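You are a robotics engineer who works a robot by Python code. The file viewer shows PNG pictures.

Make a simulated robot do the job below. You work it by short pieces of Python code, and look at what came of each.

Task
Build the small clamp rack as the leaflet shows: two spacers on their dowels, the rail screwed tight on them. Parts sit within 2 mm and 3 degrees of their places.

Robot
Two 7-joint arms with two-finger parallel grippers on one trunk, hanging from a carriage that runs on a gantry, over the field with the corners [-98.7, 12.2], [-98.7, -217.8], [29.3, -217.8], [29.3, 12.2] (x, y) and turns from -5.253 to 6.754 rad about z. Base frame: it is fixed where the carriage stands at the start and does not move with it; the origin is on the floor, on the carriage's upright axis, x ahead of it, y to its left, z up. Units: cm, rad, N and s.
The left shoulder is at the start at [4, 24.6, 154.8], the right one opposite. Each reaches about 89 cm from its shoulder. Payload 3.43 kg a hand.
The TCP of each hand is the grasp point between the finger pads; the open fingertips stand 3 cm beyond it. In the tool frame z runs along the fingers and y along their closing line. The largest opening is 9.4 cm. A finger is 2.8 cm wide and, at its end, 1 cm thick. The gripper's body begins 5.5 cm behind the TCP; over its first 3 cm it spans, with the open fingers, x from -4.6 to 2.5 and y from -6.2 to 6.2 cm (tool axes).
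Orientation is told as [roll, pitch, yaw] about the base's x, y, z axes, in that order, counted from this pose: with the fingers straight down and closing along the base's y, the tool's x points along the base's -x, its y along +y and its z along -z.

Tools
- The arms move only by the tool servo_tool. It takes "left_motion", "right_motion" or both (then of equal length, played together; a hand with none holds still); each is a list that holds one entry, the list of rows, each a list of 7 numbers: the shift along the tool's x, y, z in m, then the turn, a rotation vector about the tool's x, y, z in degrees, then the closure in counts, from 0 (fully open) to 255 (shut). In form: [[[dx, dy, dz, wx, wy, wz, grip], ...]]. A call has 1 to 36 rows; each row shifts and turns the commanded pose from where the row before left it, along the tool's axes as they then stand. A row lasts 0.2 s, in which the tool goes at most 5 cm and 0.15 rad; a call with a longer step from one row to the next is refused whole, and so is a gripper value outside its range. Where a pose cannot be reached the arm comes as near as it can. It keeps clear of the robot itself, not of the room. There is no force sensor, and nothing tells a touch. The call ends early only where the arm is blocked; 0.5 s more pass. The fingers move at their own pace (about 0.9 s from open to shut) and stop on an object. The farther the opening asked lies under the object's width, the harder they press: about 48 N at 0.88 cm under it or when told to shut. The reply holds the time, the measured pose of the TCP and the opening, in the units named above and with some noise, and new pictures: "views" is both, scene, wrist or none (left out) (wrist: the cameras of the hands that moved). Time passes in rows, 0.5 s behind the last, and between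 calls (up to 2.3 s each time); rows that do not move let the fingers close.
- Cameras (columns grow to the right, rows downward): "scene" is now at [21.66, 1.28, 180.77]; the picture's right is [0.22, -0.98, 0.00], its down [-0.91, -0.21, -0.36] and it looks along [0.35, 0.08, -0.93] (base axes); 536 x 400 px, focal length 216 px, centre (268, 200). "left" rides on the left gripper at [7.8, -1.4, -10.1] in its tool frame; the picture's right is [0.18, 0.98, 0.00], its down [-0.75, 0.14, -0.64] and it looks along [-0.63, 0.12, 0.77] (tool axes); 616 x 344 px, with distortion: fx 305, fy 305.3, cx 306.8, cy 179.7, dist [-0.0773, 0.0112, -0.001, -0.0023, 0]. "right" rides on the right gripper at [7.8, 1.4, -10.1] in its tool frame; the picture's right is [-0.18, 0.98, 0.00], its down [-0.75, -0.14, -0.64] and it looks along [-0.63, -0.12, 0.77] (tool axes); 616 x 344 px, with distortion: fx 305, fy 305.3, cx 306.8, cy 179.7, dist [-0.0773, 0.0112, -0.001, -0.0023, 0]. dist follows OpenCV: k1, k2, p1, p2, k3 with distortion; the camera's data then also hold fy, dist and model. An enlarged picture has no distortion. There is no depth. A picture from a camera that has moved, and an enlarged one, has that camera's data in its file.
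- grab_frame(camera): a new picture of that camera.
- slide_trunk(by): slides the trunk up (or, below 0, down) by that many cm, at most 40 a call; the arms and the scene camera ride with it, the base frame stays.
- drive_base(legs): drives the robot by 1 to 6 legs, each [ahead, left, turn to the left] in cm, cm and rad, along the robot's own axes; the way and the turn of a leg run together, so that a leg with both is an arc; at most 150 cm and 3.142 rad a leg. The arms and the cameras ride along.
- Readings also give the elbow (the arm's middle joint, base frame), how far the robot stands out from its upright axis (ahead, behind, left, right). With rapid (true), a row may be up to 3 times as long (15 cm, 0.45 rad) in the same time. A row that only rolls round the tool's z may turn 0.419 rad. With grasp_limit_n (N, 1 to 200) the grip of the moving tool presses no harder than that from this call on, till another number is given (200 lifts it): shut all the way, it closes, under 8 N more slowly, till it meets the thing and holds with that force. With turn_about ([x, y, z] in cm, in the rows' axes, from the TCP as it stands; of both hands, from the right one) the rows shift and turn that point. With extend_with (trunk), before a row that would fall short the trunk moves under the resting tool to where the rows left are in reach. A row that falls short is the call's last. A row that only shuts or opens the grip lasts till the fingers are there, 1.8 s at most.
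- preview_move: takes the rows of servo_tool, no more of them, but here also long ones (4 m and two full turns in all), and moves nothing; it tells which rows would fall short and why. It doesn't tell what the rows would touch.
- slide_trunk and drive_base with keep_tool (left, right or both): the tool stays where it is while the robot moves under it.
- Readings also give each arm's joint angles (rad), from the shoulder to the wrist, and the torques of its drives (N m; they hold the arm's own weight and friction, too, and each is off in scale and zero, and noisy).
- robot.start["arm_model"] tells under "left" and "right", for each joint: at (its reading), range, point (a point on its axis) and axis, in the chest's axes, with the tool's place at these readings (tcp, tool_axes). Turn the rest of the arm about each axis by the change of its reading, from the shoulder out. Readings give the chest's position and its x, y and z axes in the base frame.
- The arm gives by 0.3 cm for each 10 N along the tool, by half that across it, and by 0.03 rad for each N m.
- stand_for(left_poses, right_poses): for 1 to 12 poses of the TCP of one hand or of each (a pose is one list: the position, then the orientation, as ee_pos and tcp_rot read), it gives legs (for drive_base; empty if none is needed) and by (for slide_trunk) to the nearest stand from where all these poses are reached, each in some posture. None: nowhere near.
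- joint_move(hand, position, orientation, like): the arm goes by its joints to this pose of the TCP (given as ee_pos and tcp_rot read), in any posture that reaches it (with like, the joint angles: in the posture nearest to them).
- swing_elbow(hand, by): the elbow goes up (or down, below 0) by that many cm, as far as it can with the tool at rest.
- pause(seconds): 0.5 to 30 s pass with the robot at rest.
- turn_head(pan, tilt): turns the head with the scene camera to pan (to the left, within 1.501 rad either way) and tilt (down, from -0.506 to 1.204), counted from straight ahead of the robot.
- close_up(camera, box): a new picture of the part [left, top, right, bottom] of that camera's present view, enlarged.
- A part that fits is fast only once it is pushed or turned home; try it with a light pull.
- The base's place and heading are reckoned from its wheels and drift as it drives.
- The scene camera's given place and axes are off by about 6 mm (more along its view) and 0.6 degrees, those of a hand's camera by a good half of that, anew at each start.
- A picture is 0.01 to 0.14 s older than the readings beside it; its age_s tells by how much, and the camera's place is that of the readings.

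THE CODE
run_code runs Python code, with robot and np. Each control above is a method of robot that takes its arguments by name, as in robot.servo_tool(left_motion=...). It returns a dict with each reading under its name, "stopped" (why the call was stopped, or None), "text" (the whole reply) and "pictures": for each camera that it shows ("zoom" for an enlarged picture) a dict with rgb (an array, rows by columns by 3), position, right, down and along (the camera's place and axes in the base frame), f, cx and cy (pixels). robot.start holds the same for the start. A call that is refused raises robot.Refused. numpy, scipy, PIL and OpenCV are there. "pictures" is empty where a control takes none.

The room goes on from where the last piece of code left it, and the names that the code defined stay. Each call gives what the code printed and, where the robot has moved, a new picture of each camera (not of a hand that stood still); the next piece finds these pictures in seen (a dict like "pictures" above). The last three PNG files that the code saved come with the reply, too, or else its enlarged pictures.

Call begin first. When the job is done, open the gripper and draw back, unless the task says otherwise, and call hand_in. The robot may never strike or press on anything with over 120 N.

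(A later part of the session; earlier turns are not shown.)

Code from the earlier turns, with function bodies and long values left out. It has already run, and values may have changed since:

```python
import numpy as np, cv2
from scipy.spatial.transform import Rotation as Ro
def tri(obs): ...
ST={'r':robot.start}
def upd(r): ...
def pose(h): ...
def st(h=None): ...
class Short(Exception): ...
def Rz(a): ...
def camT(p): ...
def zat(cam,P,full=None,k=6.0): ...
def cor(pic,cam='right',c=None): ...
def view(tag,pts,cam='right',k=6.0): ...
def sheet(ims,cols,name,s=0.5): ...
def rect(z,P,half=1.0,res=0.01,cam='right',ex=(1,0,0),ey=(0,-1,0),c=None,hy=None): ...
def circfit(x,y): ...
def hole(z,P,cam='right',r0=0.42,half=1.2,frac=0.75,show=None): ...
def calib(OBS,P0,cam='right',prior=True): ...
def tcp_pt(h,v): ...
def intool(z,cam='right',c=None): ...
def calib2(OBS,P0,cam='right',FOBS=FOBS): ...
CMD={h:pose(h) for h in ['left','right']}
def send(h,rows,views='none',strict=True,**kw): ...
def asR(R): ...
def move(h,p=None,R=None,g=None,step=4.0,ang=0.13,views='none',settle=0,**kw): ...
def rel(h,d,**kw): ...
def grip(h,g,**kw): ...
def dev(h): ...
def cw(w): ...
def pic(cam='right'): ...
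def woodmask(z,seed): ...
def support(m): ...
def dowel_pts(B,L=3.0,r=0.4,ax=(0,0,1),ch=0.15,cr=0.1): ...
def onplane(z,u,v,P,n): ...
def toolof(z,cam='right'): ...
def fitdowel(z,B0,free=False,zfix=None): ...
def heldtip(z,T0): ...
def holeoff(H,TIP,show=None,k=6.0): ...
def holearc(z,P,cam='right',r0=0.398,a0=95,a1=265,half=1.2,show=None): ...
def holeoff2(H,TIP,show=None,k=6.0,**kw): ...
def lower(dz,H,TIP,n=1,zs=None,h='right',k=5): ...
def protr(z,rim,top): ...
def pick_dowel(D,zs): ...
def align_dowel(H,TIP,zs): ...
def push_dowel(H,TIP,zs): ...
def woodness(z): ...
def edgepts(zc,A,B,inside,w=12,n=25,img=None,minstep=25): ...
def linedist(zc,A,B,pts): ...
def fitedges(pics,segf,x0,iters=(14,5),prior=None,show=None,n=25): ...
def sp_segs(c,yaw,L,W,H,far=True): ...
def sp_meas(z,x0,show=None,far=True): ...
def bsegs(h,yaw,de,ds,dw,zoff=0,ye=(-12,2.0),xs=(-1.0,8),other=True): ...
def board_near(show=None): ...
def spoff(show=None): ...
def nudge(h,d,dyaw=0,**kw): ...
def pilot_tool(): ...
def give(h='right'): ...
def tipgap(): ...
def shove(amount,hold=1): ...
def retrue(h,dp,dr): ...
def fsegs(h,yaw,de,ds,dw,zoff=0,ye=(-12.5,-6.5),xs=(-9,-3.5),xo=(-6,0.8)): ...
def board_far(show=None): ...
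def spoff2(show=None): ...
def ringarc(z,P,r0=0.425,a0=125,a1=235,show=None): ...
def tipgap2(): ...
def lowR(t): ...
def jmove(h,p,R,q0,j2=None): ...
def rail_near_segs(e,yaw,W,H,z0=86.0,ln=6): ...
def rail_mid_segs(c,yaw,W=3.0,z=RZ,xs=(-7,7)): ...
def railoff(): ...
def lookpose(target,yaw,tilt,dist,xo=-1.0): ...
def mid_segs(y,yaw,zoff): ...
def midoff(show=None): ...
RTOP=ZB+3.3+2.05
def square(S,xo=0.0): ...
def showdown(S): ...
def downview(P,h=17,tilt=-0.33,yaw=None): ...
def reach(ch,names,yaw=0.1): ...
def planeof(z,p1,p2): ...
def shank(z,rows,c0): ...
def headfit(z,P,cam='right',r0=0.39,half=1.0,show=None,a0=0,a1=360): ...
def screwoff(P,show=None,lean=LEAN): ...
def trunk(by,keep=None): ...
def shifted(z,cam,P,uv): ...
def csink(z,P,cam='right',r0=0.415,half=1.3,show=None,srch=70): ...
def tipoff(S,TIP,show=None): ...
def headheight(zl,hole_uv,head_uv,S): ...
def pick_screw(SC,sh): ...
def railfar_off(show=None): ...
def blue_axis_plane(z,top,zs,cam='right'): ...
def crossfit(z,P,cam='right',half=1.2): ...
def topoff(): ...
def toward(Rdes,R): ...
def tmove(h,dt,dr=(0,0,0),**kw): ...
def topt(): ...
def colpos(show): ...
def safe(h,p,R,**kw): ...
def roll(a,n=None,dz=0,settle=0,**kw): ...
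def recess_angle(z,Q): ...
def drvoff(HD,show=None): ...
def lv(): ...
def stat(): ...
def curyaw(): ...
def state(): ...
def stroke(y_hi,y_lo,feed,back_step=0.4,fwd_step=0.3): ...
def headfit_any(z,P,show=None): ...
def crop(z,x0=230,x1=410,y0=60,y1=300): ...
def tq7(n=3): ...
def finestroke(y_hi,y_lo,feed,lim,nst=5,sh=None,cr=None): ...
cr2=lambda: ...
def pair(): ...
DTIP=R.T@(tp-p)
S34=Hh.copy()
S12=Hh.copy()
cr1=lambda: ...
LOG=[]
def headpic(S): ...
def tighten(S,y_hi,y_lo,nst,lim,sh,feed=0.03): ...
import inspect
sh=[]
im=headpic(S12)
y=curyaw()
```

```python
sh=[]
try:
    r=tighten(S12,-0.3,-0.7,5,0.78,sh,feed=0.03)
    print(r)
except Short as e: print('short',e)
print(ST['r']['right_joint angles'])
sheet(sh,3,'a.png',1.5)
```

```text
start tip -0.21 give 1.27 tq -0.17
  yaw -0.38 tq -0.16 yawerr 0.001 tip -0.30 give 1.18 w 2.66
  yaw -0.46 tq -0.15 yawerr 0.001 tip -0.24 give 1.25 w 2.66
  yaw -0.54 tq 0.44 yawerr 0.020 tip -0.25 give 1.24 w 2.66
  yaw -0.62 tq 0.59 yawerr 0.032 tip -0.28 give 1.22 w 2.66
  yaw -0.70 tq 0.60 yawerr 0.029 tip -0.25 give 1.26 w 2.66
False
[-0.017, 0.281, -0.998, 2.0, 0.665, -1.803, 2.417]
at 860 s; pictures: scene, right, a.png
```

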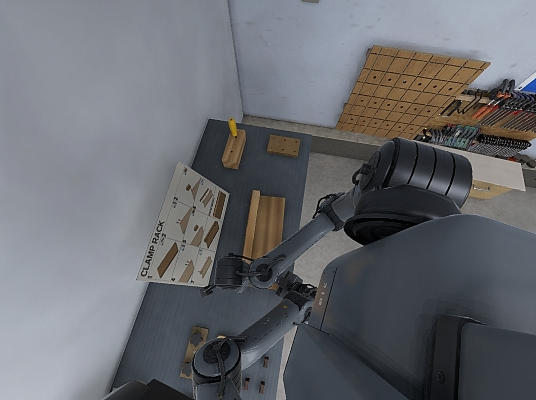

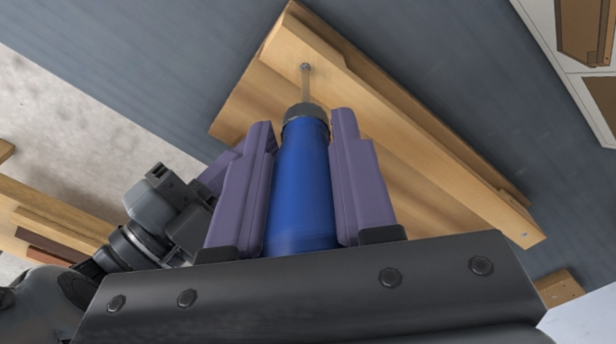

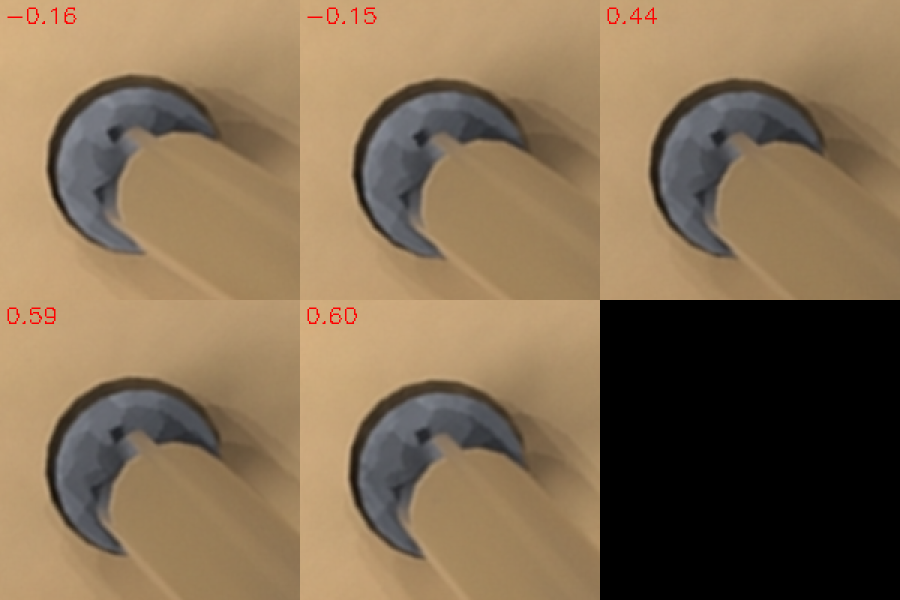

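```python
sh=[headpic(S12)]
try:
    r=tighten(S12,-0.7,-1.02,4,0.78,sh,feed=0.02)
    print(r)
except Short as e: print('short',e)
print(ST['r']['right_joint angles'])
sheet(sh,3,'a.png',1.5)
```

```text
start tip -0.25 give 1.26 tq 0.52
  yaw -0.78 tq 0.73 yawerr 0.028 tip -0.28 give 1.22 w 2.71
  yaw -0.86 tq 0.38 yawerr 0.027 tip -0.28 give 1.24 w 2.71
  yaw -0.94 tq 0.65 yawerr 0.028 tip -0.26 give 1.26 w 2.71
  yaw -1.02 tq 0.70 yawerr 0.033 tip -0.23 give 1.29 w 2.71
False
[0.023, 0.291, -1.051, 1.988, 0.771, -1.819, 2.681]
at 867 s; pictures: scene, right, a.png
```

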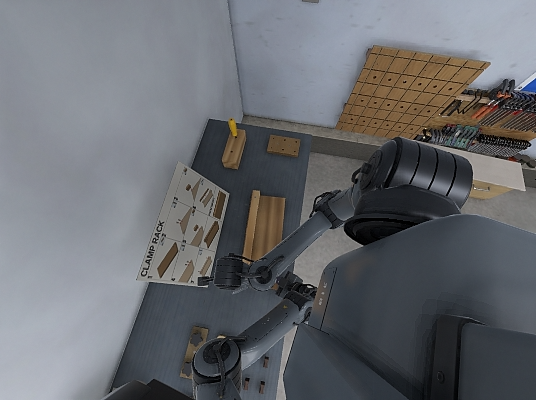

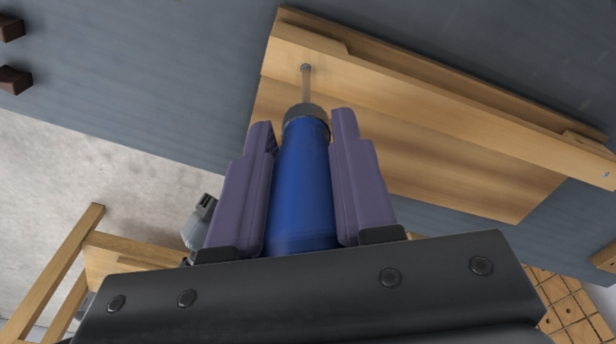

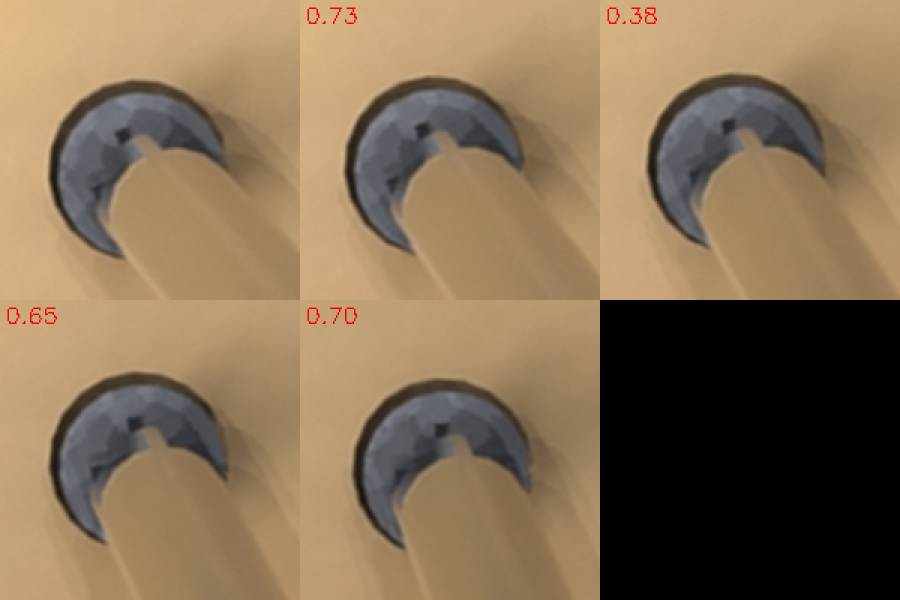

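```python
print(np.round(np.array(LOG)[:,2],3))
def tighten2(S,y_hi,y_lo,nst,yelim,tlim,sh,feed=0.02):
    a=curyaw()-y_hi
    if abs(a)>0.02: roll(a,n=int(np.ceil(abs(a)/0.35)))
    h0,g,lat,ye=state();print('start tip %.2f give %.2f tq %.2f'%(h0,g,ST['r']['right_joint torques'][6]))
    for k in range(nst):
        roll((y_hi-y_lo)/nst,n=2,dz=feed/nst);t=[ST['r']['right_joint torques'][6]];ys=[]
        for j in range(2):
            r=upd(robot.pause(seconds=0.5));t.append(r['right_joint torques'][6])
            ys.append(Ro.from_matrix(pose('right')[1]@CMD['right'][1].T).as_rotvec()[2])
            if r.get('stopped'): CMD['right']=pose('right');CMD['left']=pose('left');raise Short('stopped')
        h,g,lat,ye=state();print('  yaw %.2f tq %s yawerr %s tip %.2f give %.2f w %.2f'%(curyaw(),np.round(t,2),np.round(ys,3),h,g,ST['r']['right_grip_width']))
        im=headpic(S);cv2.putText(im,'%.2f %.3f'%(np.mean(t),np.mean(ys)),(3,15),0,0.5,(255,0,0));sh.append(im)
        if np.mean(t)>tlim or np.mean(ys)>yelim: return True
    return False
sh=[]
try:
    r=tighten2(S12,-0.3,-1.0,10,0.039,0.85,sh,feed=0.02)
    print(r)
except Short as e: print('short',e)
sheet(sh,5,'a.png',1.2)
```

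```text
[0.015 0.014 0.021 0.014 0.021 0.015 0.017 0.021 0.017 0.016 0.015 0.017 0.012 0.018 0.02  0.021 0.015]
start tip -0.29 give 1.23 tq -0.19
  yaw -0.37 tq [-0.05 -0.13 -0.15] yawerr [0.006 0.003] tip -0.23 give 1.29 w 2.71
  yaw -0.44 tq [-0.19 -0.12 -0.18] yawerr [-0.001 -0.002] tip -0.27 give 1.26 w 2.71
  yaw -0.51 tq [0.6  0.15 0.76] yawerr [0.019 0.024] tip -0.25 give 1.28 w 2.71
  yaw -0.58 tq [0.14 1.01 0.23] yawerr [0.026 0.024] tip -0.22 give 1.31 w 2.71
  yaw -0.65 tq [-0.2   0.45 -0.37] yawerr [0.026 0.023] tip -0.28 give 1.25 w 2.71
  yaw -0.72 tq [-0.31  1.06 -0.16] yawerr [0.026 0.023] tip -0.17 give 1.36 w 2.71
  yaw -0.79 tq [-0.33  1.2   1.15] yawerr [0.022 0.018] tip -0.21 give 1.33 w 2.71
  yaw -0.86 tq [-0.46  1.07  0.81] yawerr [0.024 0.023] tip -0.27 give 1.27 w 2.72
  yaw -0.93 tq [0.97 0.14 0.41] yawerr [0.024 0.026] tip -0.25 give 1.29 w 2.72
  yaw -1.00 tq [0.15 0.02 1.25] yawerr [0.022 0.029] tip -0.22 give 1.32 w 2.72
False
at 890 s; pictures: scene, a.png
```

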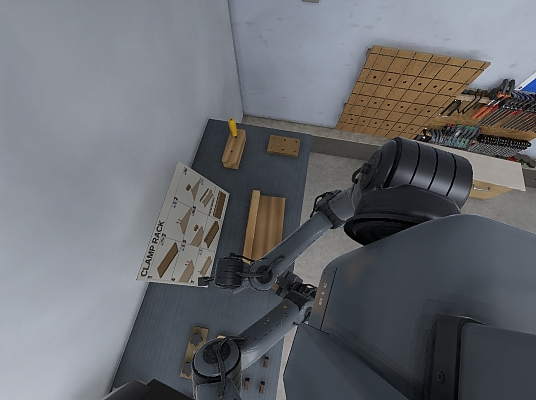

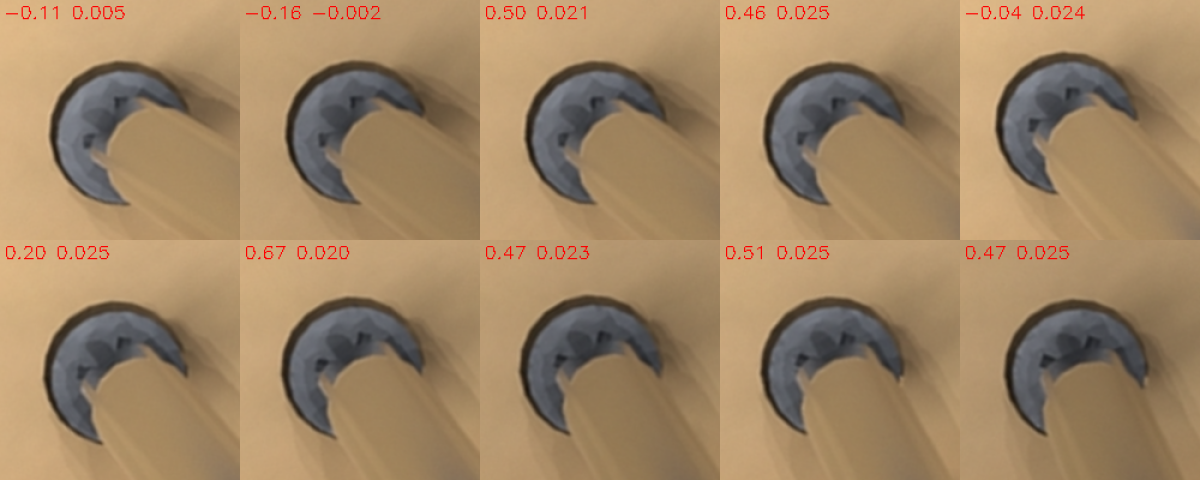

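```python
print(np.round(np.array(LOG)[:,0],2))
from scipy import ndimage as ndi, optimize as opt
def headdepth(S,cam='right',Q=None,show=None):
    z=zat(cam,S,k=6)
    if Q is None:
        p,R=toolof(z);q=p+R@DTIP;Q=[q[0],q[1],RTOP]
    res=0.004;im=rect(z,Q,0.7,res).astype(float);n=im.shape[0]//2
    C=np.array(z['position']);d=np.array(Q)-C;tn=np.hypot(d[0],d[1])/-d[2]
    grey=ndi.gaussian_filter(im[...,2]-im[...,0],1)>0
    lum=ndi.gaussian_filter(im.mean(2),0.7)
    return z,im,Q,d,tn
z,im,Q,d,tn=headdepth(S12);print(Q,d,tn,im.shape)
from PIL import Image
Image.fromarray(im.astype(np.uint8)).resize((700,700),Image.BICUBIC).save('a.png')
for k in range(4):
    r=upd(robot.pause(seconds=0.5));print(r['right_joint torques'])
```

```text
[ 0.78  0.78  0.7   0.55  0.52  0.53  0.47  0.39  0.34  0.27  0.24  0.26  0.19  0.09  0.05 -0.13 -0.2 ]
[np.float64(37.522460814455115), np.float64(3.130909597381327), 93.16] [  3.222  -7.399 -23.18 ] 0.34816070222893497 (349, 349, 3)
[2.85, -1.02, 4.09, 5.19, 0.18, 0.75, -0.63]
[2.34, 2.44, 2.07, 2.91, -0.02, 0.39, -0.42]
[2.57, 3.92, 0.12, 0.22, -0.08, 0.08, -0.12]
[2.5, 1.97, 1.11, 2.27, -0.05, 0.14, -0.33]
at 893 s; pictures: scene, a.png
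```

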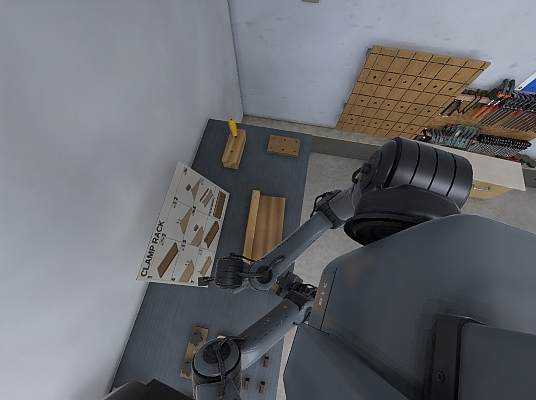

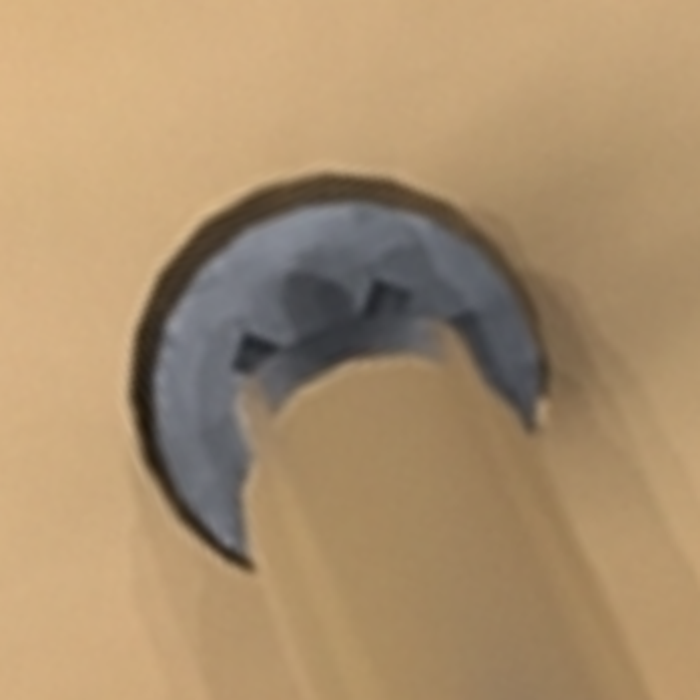

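```python
roll(-0.7,n=2)
for k in range(3):
    r=upd(robot.pause(seconds=0.5));print(r['right_joint torques'],r['left_joint torques'])
def headdepth(S,cam='right',Q=None,ret=False,span=100):
    z=zat(cam,S,k=6)
    if Q is None:
        p,R=toolof(z);q=p+R@DTIP;Q=[q[0],q[1],RTOP]
    res=0.004;im=rect(z,Q,0.7,res,cam=cam).astype(float);n=im.shape[0]//2
    C=np.array(z['position']);d=np.array(Q)-C;tn=np.hypot(d[0],d[1])/-d[2]
    u=-np.array([d[0],-d[1]])/np.hypot(d[0],d[1])  # toward camera in image axes
    lum=ndi.gaussian_filter(im.mean(2),0.7);br=ndi.gaussian_filter(im[...,2]-im[...,0],1.0)
    grey=br>0;lab,k=ndi.label(grey);g=lab==(np.argmax(np.bincount(lab.ravel())[1:])+1)
    c=np.array([n,n],float)
    for it in range(3):
        a0=np.arctan2(u[1],u[0]);P1=[];P2=[]
        for a in a0+np.radians(np.arange(-span,span+1,4)):
            rr=np.arange(70,135,0.25);xs=c[0]+rr*np.cos(a);ys=c[1]+rr*np.sin(a)
            L=ndi.map_coordinates(lum,[ys,xs],order=1);B=ndi.map_coordinates(br,[ys,xs],order=1)
            dL=np.gradient(L);i2=np.argmax(dL*(B<-8));
            m=(np.arange(len(rr))<i2)&(np.arange(len(rr))>i2-100);i1=np.argmin(np.where(m,dL,0))
            P1.append([xs[i1],ys[i1]]);P2.append([xs[i2],ys[i2]])
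        def fit(P):
            P=np.array(P);f=opt.least_squares(lambda v:np.hypot(P[:,0]-v[0],P[:,1]-v[1])-v[2],[c[0],c[1],100],loss='soft_l1',f_scale=0.7);return f.x
        c1=fit(P1);c2=fit(P2);c=c2[:2]
    sft=(c1[:2]-c2[:2])*res
    out=im.astype(np.uint8).copy()
    for p in P1: cv2.circle(out,(int(round(p[0])),int(round(p[1]))),1,(0,255,0),-1)
    for p in P2: cv2.circle(out,(int(round(p[0])),int(round(p[1]))),1,(255,0,0),-1)
    print('rhead %.3f rrim %.3f shift along cam %.4f across %.4f tn %.3f => depth %.3f'%(c1[2]*res,c2[2]*res,sft@u,sft@np.array([-u[1],u[0]]),tn,(sft@u)/tn))
    return out
o=[headdepth(S12) for k in range(2)];sheet(o,2,'a.png',1.5)
```

```text
[3.47, 1.77, 1.86, 1.01, 0.02, 1.51, -0.02] [3.15, -4.26, 1.81, 1.45, -0.14, 1.7, -0.02]
[2.64, 2.61, 1.79, 1.3, -0.08, 1.47, -0.12] [3.14, -4.28, 1.74, 1.53, -0.15, 1.72, -0.02]
[2.71, 1.32, 1.33, 1.43, 0.09, 1.5, -0.18] [3.13, -4.52, 1.65, 1.42, -0.17, 1.76, -0.01]
rhead 0.382 rrim 0.416 shift along cam -0.0211 across -0.0167 tn 0.343 => depth -0.062
rhead 0.382 rrim 0.416 shift along cam -0.0209 across -0.0169 tn 0.343 => depth -0.061
at 895 s; pictures: scene, right, a.png
```

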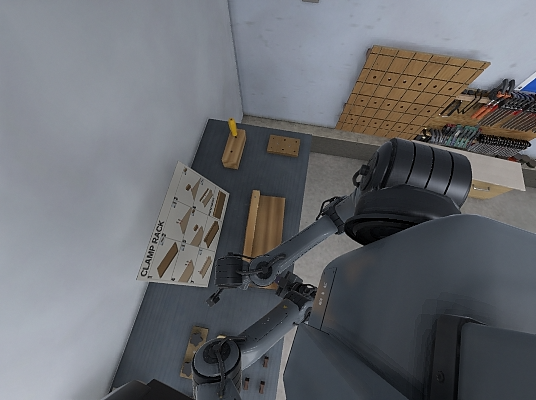

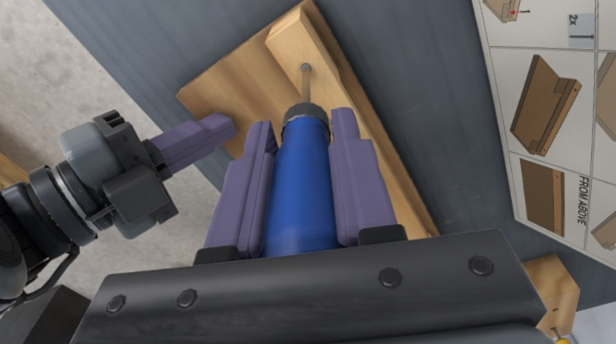

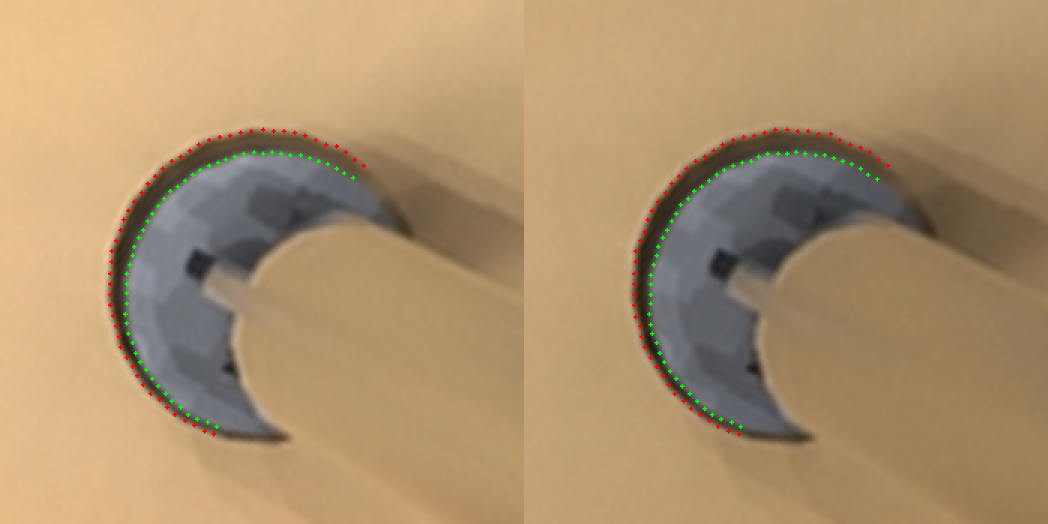

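```python
z=zat('left',S12,k=6);print(z['position'],z['along'])
Image.fromarray(z['rgb']).save('a.png')
z2=zat('left',np.array(S34),k=6);Image.fromarray(z2['rgb']).save('b.png')
z3=pic('left');Image.fromarray(z3['rgb']).save('c.png')
```

```text
[ 36.27 -21.76  92.45] [ 0.248  0.966 -0.073]
at 895 s; pictures: a.png, b.png, c.png
```

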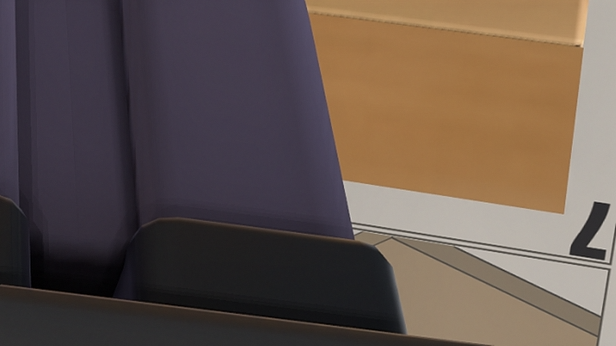

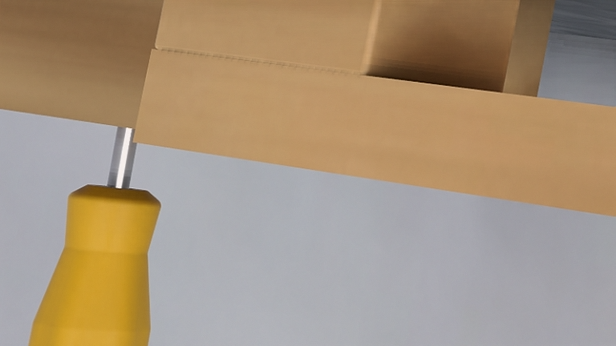

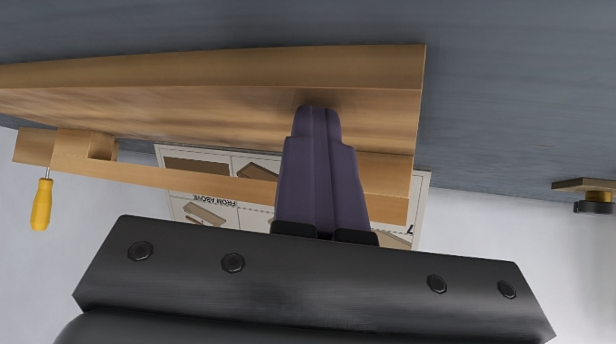

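```python
src=inspect.getsource(headdepth).replace("    return out","    HD_.append((sft*np.array([1,-1]),d[:2]/-d[2],c1[2]*res,c2[2]*res));return out")
HD_=[];exec(src)
o=[headdepth(S12)]
roll(-0.35,n=1,settle=2);o.append(headdepth(S12));print(curyaw())
def step(a,feed=0.004):
    roll(a,n=2,dz=feed);t=[ST['r']['right_joint torques'][6]];ys=[]
    for j in range(2):
        r=upd(robot.pause(seconds=0.5));t.append(r['right_joint torques'][6])
        ys.append(Ro.from_matrix(pose('right')[1]@CMD['right'][1].T).as_rotvec()[2])
        if r.get('stopped'): CMD['right']=pose('right');CMD['left']=pose('left');raise Short('stopped')
    h,g,lat,ye=state();print('  yaw %.2f tq %s yawerr %s tip %.2f give %.2f lat %s w %.2f'%(curyaw(),np.round(t,2),np.round(ys,3),h,g,lat,ST['r']['right_grip_width']))
    return np.mean(t),np.mean(ys)
for k in range(12):
    t,ye=step(0.085)
    if k%3==2 or ye>0.038 or t>0.9: o.append(headdepth(S12))
    if ye>0.038 or t>0.9: break
sheet(o,3,'a.png',1)
for h in HD_: print(h)
```

```text
rhead 0.382 rrim 0.416 shift along cam -0.0207 across -0.0174 tn 0.343 => depth -0.061
rhead 0.377 rrim 0.416 shift along cam -0.0044 across -0.0223 tn 0.340 => depth -0.013
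0.04999999999999642
  yaw -0.04 tq [-0.09 -0.08 -0.07] yawerr [0.001 0.001] tip -0.30 give 1.25 lat [-0.245 -0.06 ] w 2.71
  yaw -0.12 tq [0.37 1.13 1.02] yawerr [0.025 0.025] tip -0.22 give 1.34 lat [-0.252 -0.181] w 2.72
  yaw -0.21 tq [0.84 0.43 1.  ] yawerr [0.026 0.025] tip -0.21 give 1.34 lat [-0.18  -0.128] w 2.72
rhead 0.382 rrim 0.417 shift along cam -0.0166 across -0.0208 tn 0.350 => depth -0.047
  yaw -0.29 tq [1.25 1.37 0.05] yawerr [0.026 0.024] tip -0.19 give 1.37 lat [-0.196 -0.127] w 2.72
  yaw -0.38 tq [0.86 0.61 0.99] yawerr [0.023 0.023] tip -0.15 give 1.41 lat [-0.204 -0.076] w 2.71
  yaw -0.46 tq [ 0.94 -0.14 -0.1 ] yawerr [0.022 0.02 ] tip -0.13 give 1.44 lat [-0.219 -0.154] w 2.70
rhead 0.384 rrim 0.416 shift along cam -0.0248 across -0.0136 tn 0.342 => depth -0.072
  yaw -0.55 tq [-0.12 -0.1  -0.23] yawerr [0.021 0.023] tip -0.02 give 1.55 lat [-0.204 -0.147] w 2.70
  yaw -0.63 tq [-0.09 -0.18 -0.01] yawerr [0.027 0.025] tip -0.10 give 1.47 lat [-0.377 -0.142] w 2.70
  yaw -0.72 tq [-0.19 -0.06 -0.07] yawerr [0.017 0.017] tip -0.04 give 1.54 lat [-0.191 -0.061] w 2.70
rhead 0.387 rrim 0.418 shift along cam -0.0297 across -0.0057 tn 0.343 => depth -0.087
  yaw -0.80 tq [-0.19 -0.16 -0.06] yawerr [0.019 0.019] tip -0.10 give 1.49 lat [-0.165 -0.055] w 2.68
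  yaw -0.89 tq [-0.14 -0.11 -0.13] yawerr [0.017 0.017] tip -0.07 give 1.52 lat [-0.25  -0.067] w 2.68
  yaw -0.97 tq [-0.07 -0.03 -0.16] yawerr [0.018 0.018] tip -0.05 give 1.54 lat [-0.267 -0.094] w 2.68
rhead 0.386 rrim 0.418 shift along cam -0.0279 across 0.0023 tn 0.342 => depth -0.081
(array([ 0.01 , -0.025]), array([ 0.3  , -0.166]), np.float64(0.38193800049941834), np.float64(0.4164725320743161))
(array([ 0.001, -0.023]), array([ 0.335, -0.057]), np.float64(0.37666175919626504), np.float64(0.41647143694443123))
(array([ 0.008, -0.025]), array([ 0.328, -0.124]), np.float64(0.38172979812625435), np.float64(0.4169341955719006))
(array([ 0.012, -0.025]), array([ 0.277, -0.199]), np.float64(0.3840823252080549), np.float64(0.4160334479902883))
(array([ 0.014, -0.027]), array([ 0.215, -0.266]), np.float64(0.38708862438911046), np.float64(0.41807358685969354))
(array([ 0.014, -0.024]), array([ 0.145, -0.31 ]), np.float64(0.385682183789748), np.float64(0.4181154013644431))
at 920 s; pictures: scene, right, a.png
```

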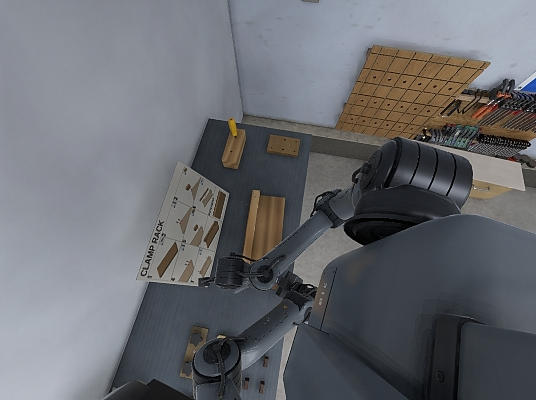

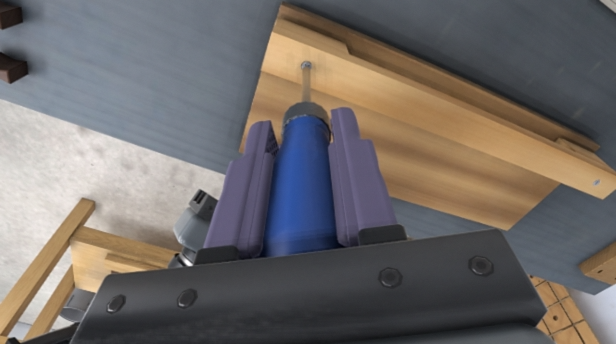

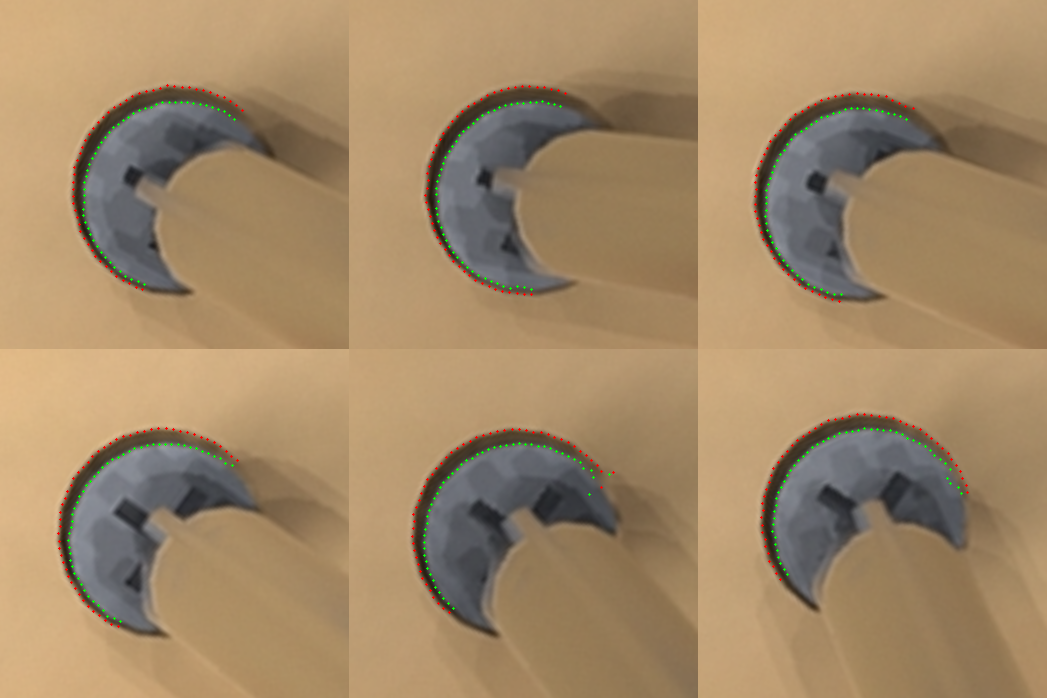

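```python
rel('right',[0,0,1.8]);print(state())
rel('right',[0,0,2.5]);print(state())
z=zat('right',S12,k=6);Image.fromarray(z['rgb']).save('a.png')
```

```text
(np.float64(1.8332548637821162), np.float64(1.6245910706833797), array([-0.254, -0.224]), np.float64(0.017999849998133404))
(np.float64(4.099748015369869), np.float64(1.3910842222712745), array([-0.358, -0.129]), np.float64(0.017999849998133404))
at 921 s; pictures: scene, right, a.png
```

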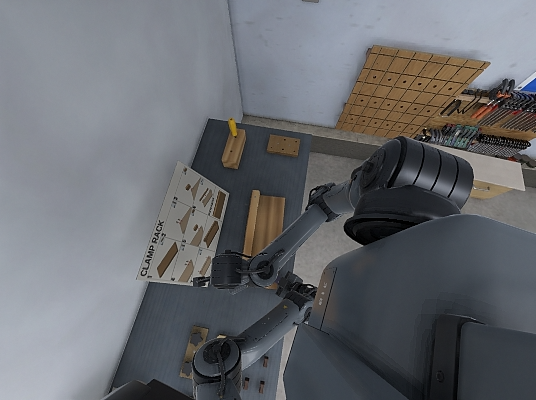

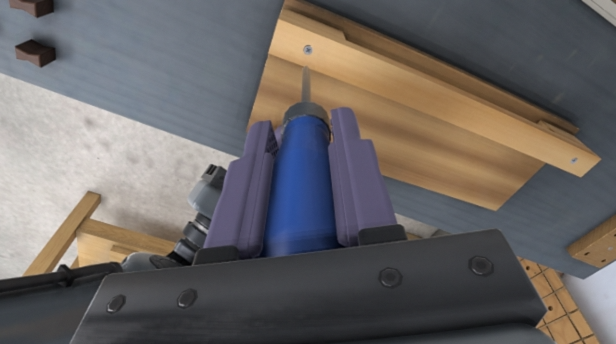

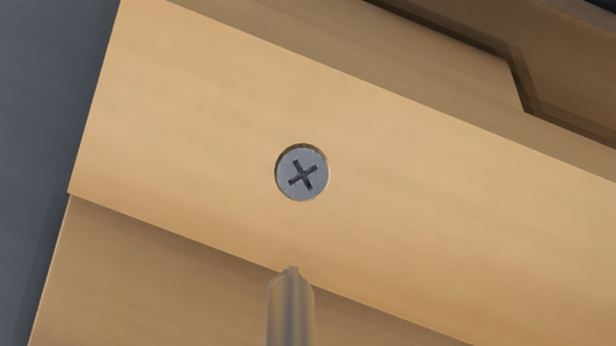

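```python
print(ST['r']['right_joint torques'],ST['r']['left_joint torques'],dev('left'))
ps=[];Rs=[]
for k in range(3):
    upd(robot.pause(seconds=0.5));p,R=pose('right');ps.append(p);Rs.append(R);p,R=toolof(pic());ps.append(p);Rs.append(R)
print(np.mean(ps,0),Ro.from_matrix(np.array(Rs)).mean().as_matrix(),CMD['right'])
```

```text
[9.22, -3.49, 3.02, 9.96, 0.0, 0.22, -0.13] [5.53, -9.05, 4.75, 3.6, 0.43, -0.41, -0.06] (array([ 0.161, -0.108,  0.7  ]), array([ 0.006, -0.007,  0.002]))
[ 37.351   3.149 110.569] [[-0.58   0.815 -0.008]
 [ 0.815  0.58  -0.007]
 [-0.001 -0.01  -1.   ]] (array([ 37.62 ,   3.187, 109.206]), array([[-0.565,  0.825, -0.   ],
       [ 0.825,  0.565,  0.   ],
       [-0.   ,  0.   , -1.   ]]))
at 923 s; pictures: scene
```

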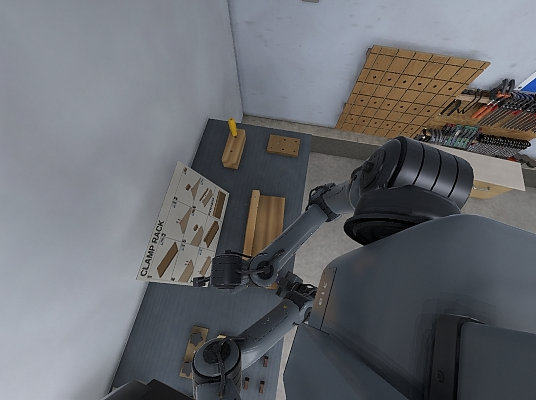

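```python
CMD['right']=(np.mean(ps,0),Ro.from_matrix(np.array(Rs)).mean().as_matrix())
CMD['left']=pose('left')
def headmeas(S,cam='right',k=6):
    z=zat(cam,S,k=k);Q,r,e,n=headfit(z,S,cam=cam)
    res=0.004;im=rect(z,Q,0.6,res,cam=cam).astype(float);n=im.shape[0]//2
    C=np.array(z['position']);d=np.array(Q)-C;t=d[:2]/-d[2]
    lum=ndi.gaussian_filter(im.mean(2),1.0);red=ndi.gaussian_filter(im[...,0],1.0);br=ndi.gaussian_filter(im[...,2]-im[...,0],1.0)
    yy,xx=np.mgrid[-n:n+1,-n:n+1];rr=np.hypot(xx,yy)*res
    base=np.median(lum[(rr>0.27)&(rr<0.33)]);w=np.clip(base*0.85-lum,0,None)*(rr<0.28);w=np.minimum(w,base*0.2)
    cx=(w*xx).sum()/w.sum();cy=(w*yy).sum()/w.sum()
    a=np.arctan2(-(yy-cy),xx-cx);r2=np.hypot(xx-cx,yy-cy)*res;m=(r2>0.1)&(r2<0.24);ang=np.angle((w*np.exp(4j*a))[m].sum())/4
    c=np.array([n,n],float);P2=[]
    for a in np.radians(np.arange(0,360,5)):
        r_=np.arange(85,125,0.25);xs=c[0]+r_*np.cos(a);ys=c[1]+r_*np.sin(a);L=ndi.map_coordinates(red,[ys,xs],order=1);i=np.argmax(np.gradient(L));P2.append([xs[i],ys[i]])
    P=np.array(P2);c2=opt.least_squares(lambda v:np.hypot(P[:,0]-v[0],P[:,1]-v[1])-v[2],[n,n,100],loss='soft_l1',f_scale=0.7).x
    s=(np.array([cx+n,cy+n])-c2[:2])*res*np.array([1,-1])
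    out=im.astype(np.uint8).copy()
    for p in P2: cv2.circle(out,(int(round(p[0])),int(round(p[1]))),1,(255,0,0),-1)
    cv2.circle(out,(int(cx+n),int(cy+n)),2,(0,255,0),-1)
    print('Q',Q,'rim r %.3f'%(c2[2]*res),'shift',np.round(s,4),'t',t,'ang %.1f'%np.degrees(ang))
    return out,s,t,Q
MN=[];MF=[]
MN.append(headmeas(np.array(S12)))
sheet([MN[-1][0]],1,'a.png',2);print(S12,S34)
```

```text
Q [37.525  3.124 93.16 ] rim r 0.407 shift [ 0.033 -0.025] t [ 0.124 -0.267] ang -35.0
[37.598  3.088 93.16 ] [71.108  5.595 93.16 ]
at 923 s; pictures: a.png
```

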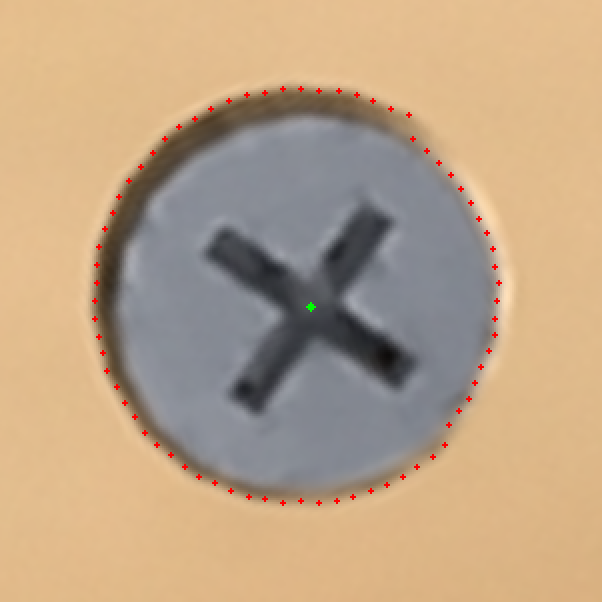

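```python
MF.append(headmeas(np.array(S34)))
for x,y,yaw in [(46,3.7,-0.95),(54,4.3,-0.95),(62,5,-0.95),(71,5.6,-0.95)]:
    safe('right',[x,y,110.5],[0,0,yaw],settle=2)
    print(x,ST['r']['right_joint angles'])
    for M,S in ((MN,S12),(MF,S34)):
        try: M.append(headmeas(np.array(S)))
        except Exception as e: print('fail',e)
sheet([m[0] for m in MN]+[m[0] for m in MF],5,'a.png',0.9)
```

```text
Q [70.847  5.584 93.16 ] rim r 0.416 shift [ 0.015 -0.012] t [ 1.339 -0.177] ang 20.3
46 [-0.026, 0.436, -0.855, 2.173, 0.824, -1.932, 2.45]
Q [37.556  3.018 93.16 ] rim r 0.416 shift [ 0.019 -0.035] t [-0.196 -0.285] ang -34.5
Q [71.024  5.468 93.16 ] rim r 0.415 shift [ 0.019 -0.011] t [ 1.02  -0.196] ang 20.3
54 [-0.127, 0.45, -0.593, 2.173, 0.913, -1.944, 2.133]
numpy/_core/fromnumeric.py:3860: RuntimeWarning: Mean of empty slice.
  return _methods._mean(a, axis=axis, dtype=dtype,
numpy/_core/_methods.py:144: RuntimeWarning: invalid value encountered in scalar divide
  ret = ret.dtype.type(ret / rcount)
code151:10: RuntimeWarning: invalid value encountered in scalar divide
  cx=(w*xx).sum()/w.sum();cy=(w*yy).sum()/w.sum()
fail cannot convert float NaN to integer
Q [70.931  5.426 93.16 ] rim r 0.413 shift [ 0.025 -0.013] t [ 0.732 -0.216] ang 20.3
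62 [-0.162, 0.415, -0.335, 2.107, 0.967, -1.974, 1.824]
fail cannot convert float NaN to integer
Q [70.926  5.685 93.16 ] rim r 0.409 shift [ 0.029 -0.015] t [ 0.448 -0.247] ang 20.4
71 [-0.131, 0.372, -0.08, 1.979, 0.998, -1.998, 1.513]
fail cannot convert float NaN to integer
Q [71.038  5.712 93.16 ] rim r 0.413 shift [ 0.032 -0.014] t [ 0.131 -0.264] ang 20.4
at 927 s; pictures: scene, right, a.png
```

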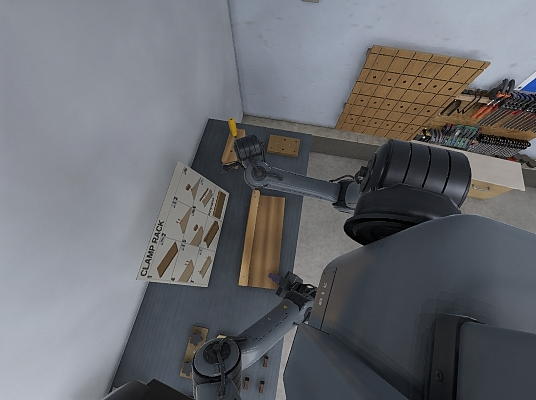

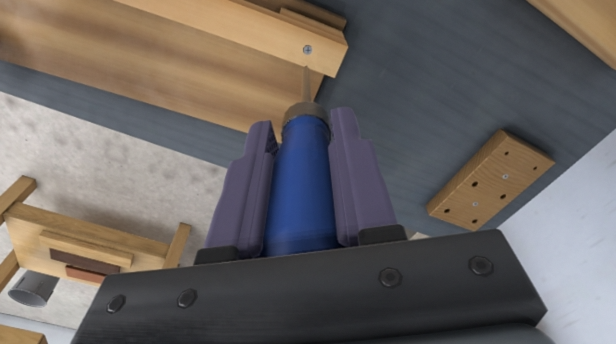

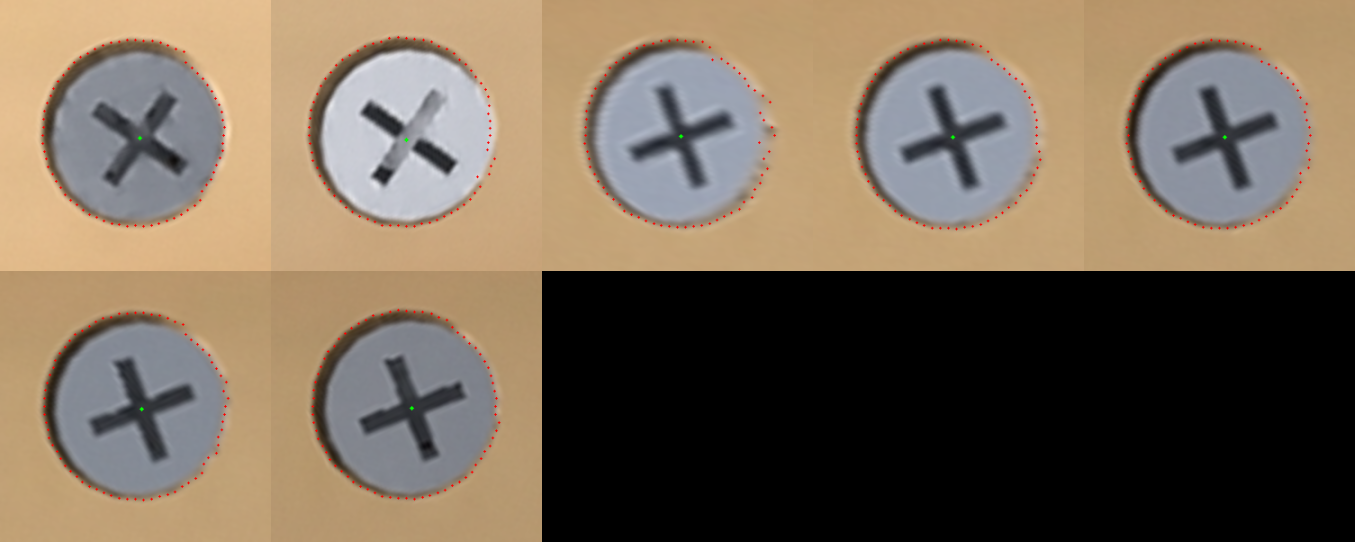

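```python
for x,y,yaw in [(70,5.6,-1.9),(62,5,-1.75),(55,5.5,-1.55)]:
    try: safe('right',[x,y,110.5],[0,0,yaw],settle=2)
    except Short as e: print('short',x);continue
    print(x,ST['r']['right_joint angles'])
    for M,S in ((MN,S12),):
        try: M.append(headmeas(np.array(S)))
        except Exception as e: print('fail',e)
sheet([m[0] for m in MN],5,'a.png',0.9)
```

```text
70 [-0.122, 0.421, -0.155, 1.981, 1.108, -2.011, 2.436]
Q [37.723  3.086 93.16 ] rim r 0.433 shift [ 0.02  -0.018] t [-1.313 -0.341] ang -35.2
62 [-0.154, 0.447, -0.374, 2.112, 1.04, -1.979, 2.594]
Q [37.734  3.101 93.16 ] rim r 0.424 shift [ 0.029 -0.021] t [-0.978 -0.334] ang -35.0
55 [-0.098, 0.442, -0.579, 2.142, 0.929, -1.953, 2.695]
Q [37.66   3.144 93.16 ] rim r 0.423 shift [ 0.026 -0.019] t [-0.674 -0.368] ang -35.3
at 932 s; pictures: scene, right, a.png
```

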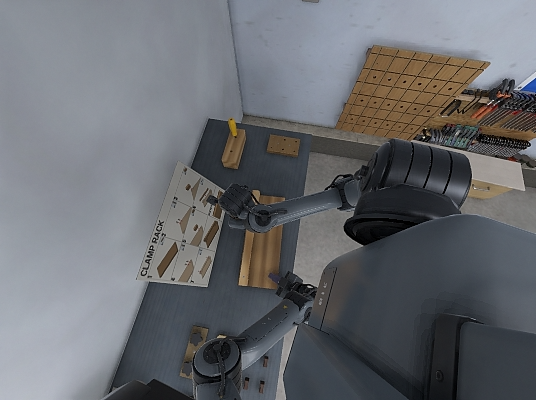

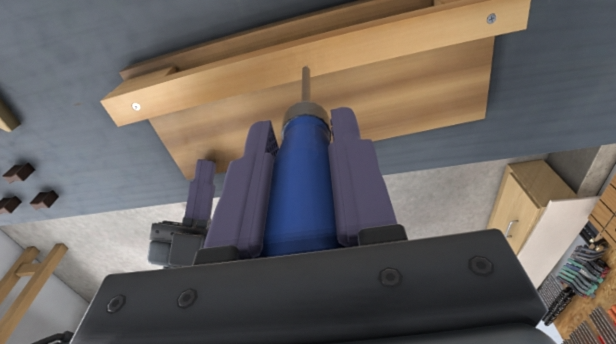

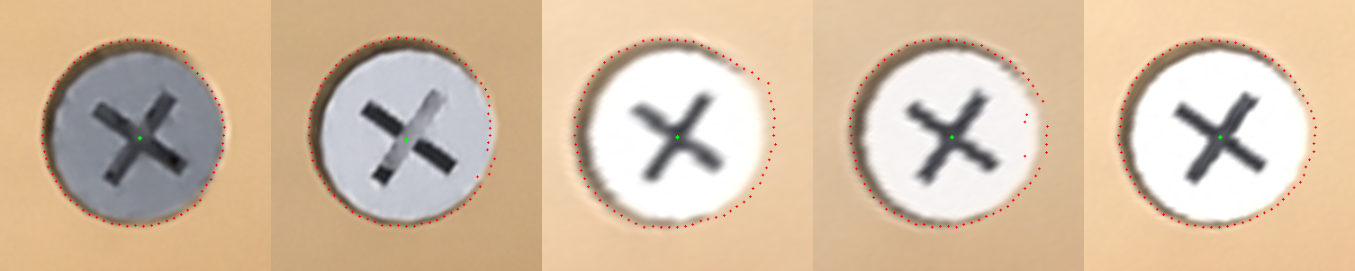

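```python
safe('right',[52,3.5,110.5],[0,0,-0.7],step=3)
safe('right',[44,3.2,110.0],[0,0,-0.3],step=3)
safe('right',[37.62,3.1,108.0],[0,0,-0.24],step=3,settle=1);st('right')
HD1=np.array([37.55,3.1,RTOP]);d,z=drvoff(HD1)
rel('right',[0.7*d[0],0.7*d[1],d[2]+0.6],settle=1);d,z=drvoff(HD1)
for i in range(6):
    if np.hypot(*d[:2])<0.05: break
    rel('right',[0.55*d[0],0.55*d[1],-0.02],settle=1);d,z=drvoff(HD1)
Image.fromarray(cv2.resize(z['rgb'][80:300,200:420],None,fx=3,fy=3,interpolation=cv2.INTER_CUBIC)).save('a.png')
print(ST['r']['left_joint torques'],pose('left')[0])
```

```text
right [37.67, 2.68, 108.08] [0.001, 0.0, -0.237] w 2.68 q [-0.04, 0.291, -0.955, 2.068, 0.524, -1.838, 2.089] tq [7.15, -4.12, 2.24, 10.92, 0.0, 0.04, -0.28] el [60.04, -23.92, 121.92]
t 935.9 base [27.69, -22.7, 1.381] chest [27.9, -22.38, 154.84]
head [37.484  2.985 93.16 ] r 0.392 e 0.006 72 off [-0.309  0.064 -1.728] recess -0.492 yaw -0.238 cam-cmd [ 0.062 -0.272  0.225]
head [37.496  3.08  93.16 ] r 0.390 e 0.009 62 off [-0.111  0.034 -0.373] recess -0.426 yaw -0.236 cam-cmd [ 0.105 -0.183 -0.002]
head [37.429  3.094 93.16 ] r 0.389 e 0.009 59 off [-0.106 -0.038 -0.342] recess -0.418 yaw -0.238 cam-cmd [ 0.096 -0.11  -0.013]
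head [37.437  3.077 93.16 ] r 0.390 e 0.007 59 off [-0.098 -0.062 -0.352] recess -0.426 yaw -0.238 cam-cmd [ 0.155 -0.086  0.017]
head [37.443  3.069 93.16 ] r 0.390 e 0.008 59 off [-0.105 -0.058 -0.353] recess -0.440 yaw -0.238 cam-cmd [ 0.22  -0.062  0.038]
head [37.445  3.071 93.16 ] r 0.389 e 0.009 59 off [-0.103 -0.054 -0.353] recess -0.429 yaw -0.238 cam-cmd [ 0.278 -0.031  0.058]
head [37.467  3.156 93.16 ] r 0.390 e 0.007 53 off [ 0.016 -0.028 -0.359] recess -0.473 yaw -0.238 cam-cmd [0.225 0.053 0.084]
[5.49, -9.39, 4.51, 3.38, 0.5, -0.43, 0.0] [39.21 -9.38 90.9 ]
at 939 s; pictures: scene, right, a.png
```

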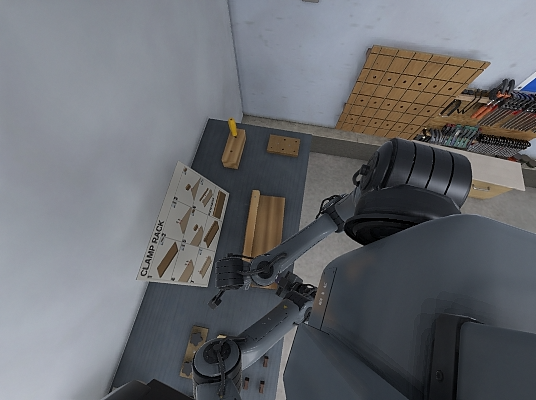

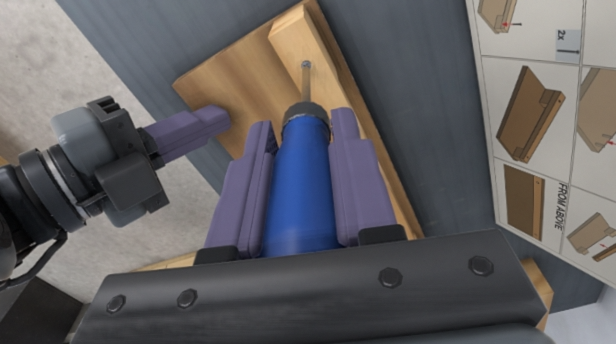

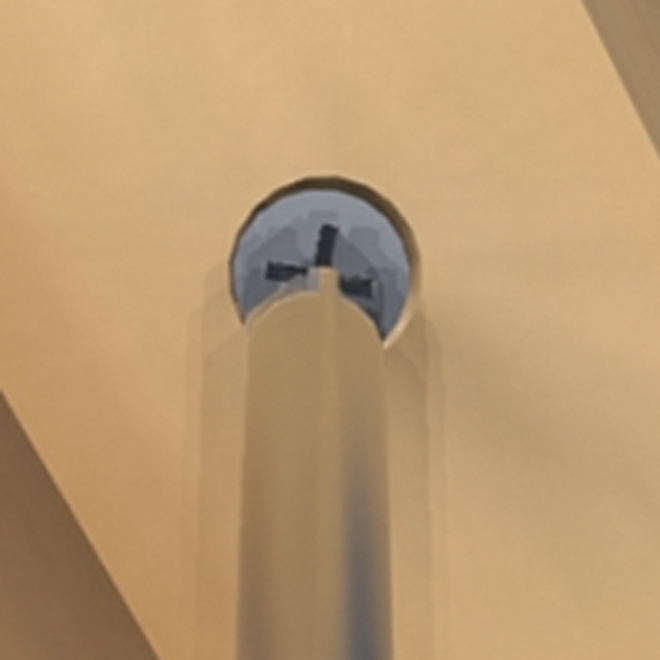

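```python
rel('left',[0,0,-0.3],step=0.3);rel('left',[0,0,-0.25],step=0.3);print(ST['r']['left_joint torques'],pose('left')[0])
sh=[]
for dz in (0.3,0.25,0.25,0.25):
    rel('right',[0.03,0.01,-dz],step=0.15);stat();print(state());sh.append(headpic(S12))
sheet(sh,4,'a.png',1.5)
```

```text
[4.11, -6.99, 2.83, 2.39, 0.14, 0.76, -0.02] [39.23 -9.36 90.88]
tipz 0.18 dev [ 0.134 -0.027  0.148] [ 0.001 -0.     0.001] tq [7.25, -4.08, 2.96, 10.63, 0.03, 0.23, -0.18] q7 2.073 w 2.68
(np.float64(0.1508228881531295), np.float64(0.1759849184495863), array([0.153, 0.005]), np.float64(0.0009999999166666951))
tipz 0.07 dev [0.164 0.073 0.208] [-0.002 -0.003  0.004] tq [7.57, -3.6, 2.22, 10.45, -0.08, 0.55, -0.03] q7 2.072 w 2.68
(np.float64(-0.0004632629671164068), np.float64(0.2746987673293404), array([ 0.253, -0.001]), np.float64(0.003998496666665367))
tipz -0.23 dev [0.144 0.083 0.188] [-0.007 -0.003  0.005] tq [7.21, -4.03, 3.41, 10.11, 0.06, 1.0, -0.26] q7 2.065 w 2.68
(np.float64(-0.28320856988717935), np.float64(0.24195346040927745), array([0.222, 0.022]), np.float64(0.004984974583411496))
tipz -0.33 dev [0.124 0.123 0.438] [-0.008 -0.003  0.003] tq [7.03, -3.16, 2.06, 7.28, 0.01, 1.37, -0.17] q7 2.059 w 2.68
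(np.float64(-0.3356522282704759), np.float64(0.4395098020259809), array([0.192, 0.036]), np.float64(0.0029824815000738707))
at 942 s; pictures: scene, right, a.png
```

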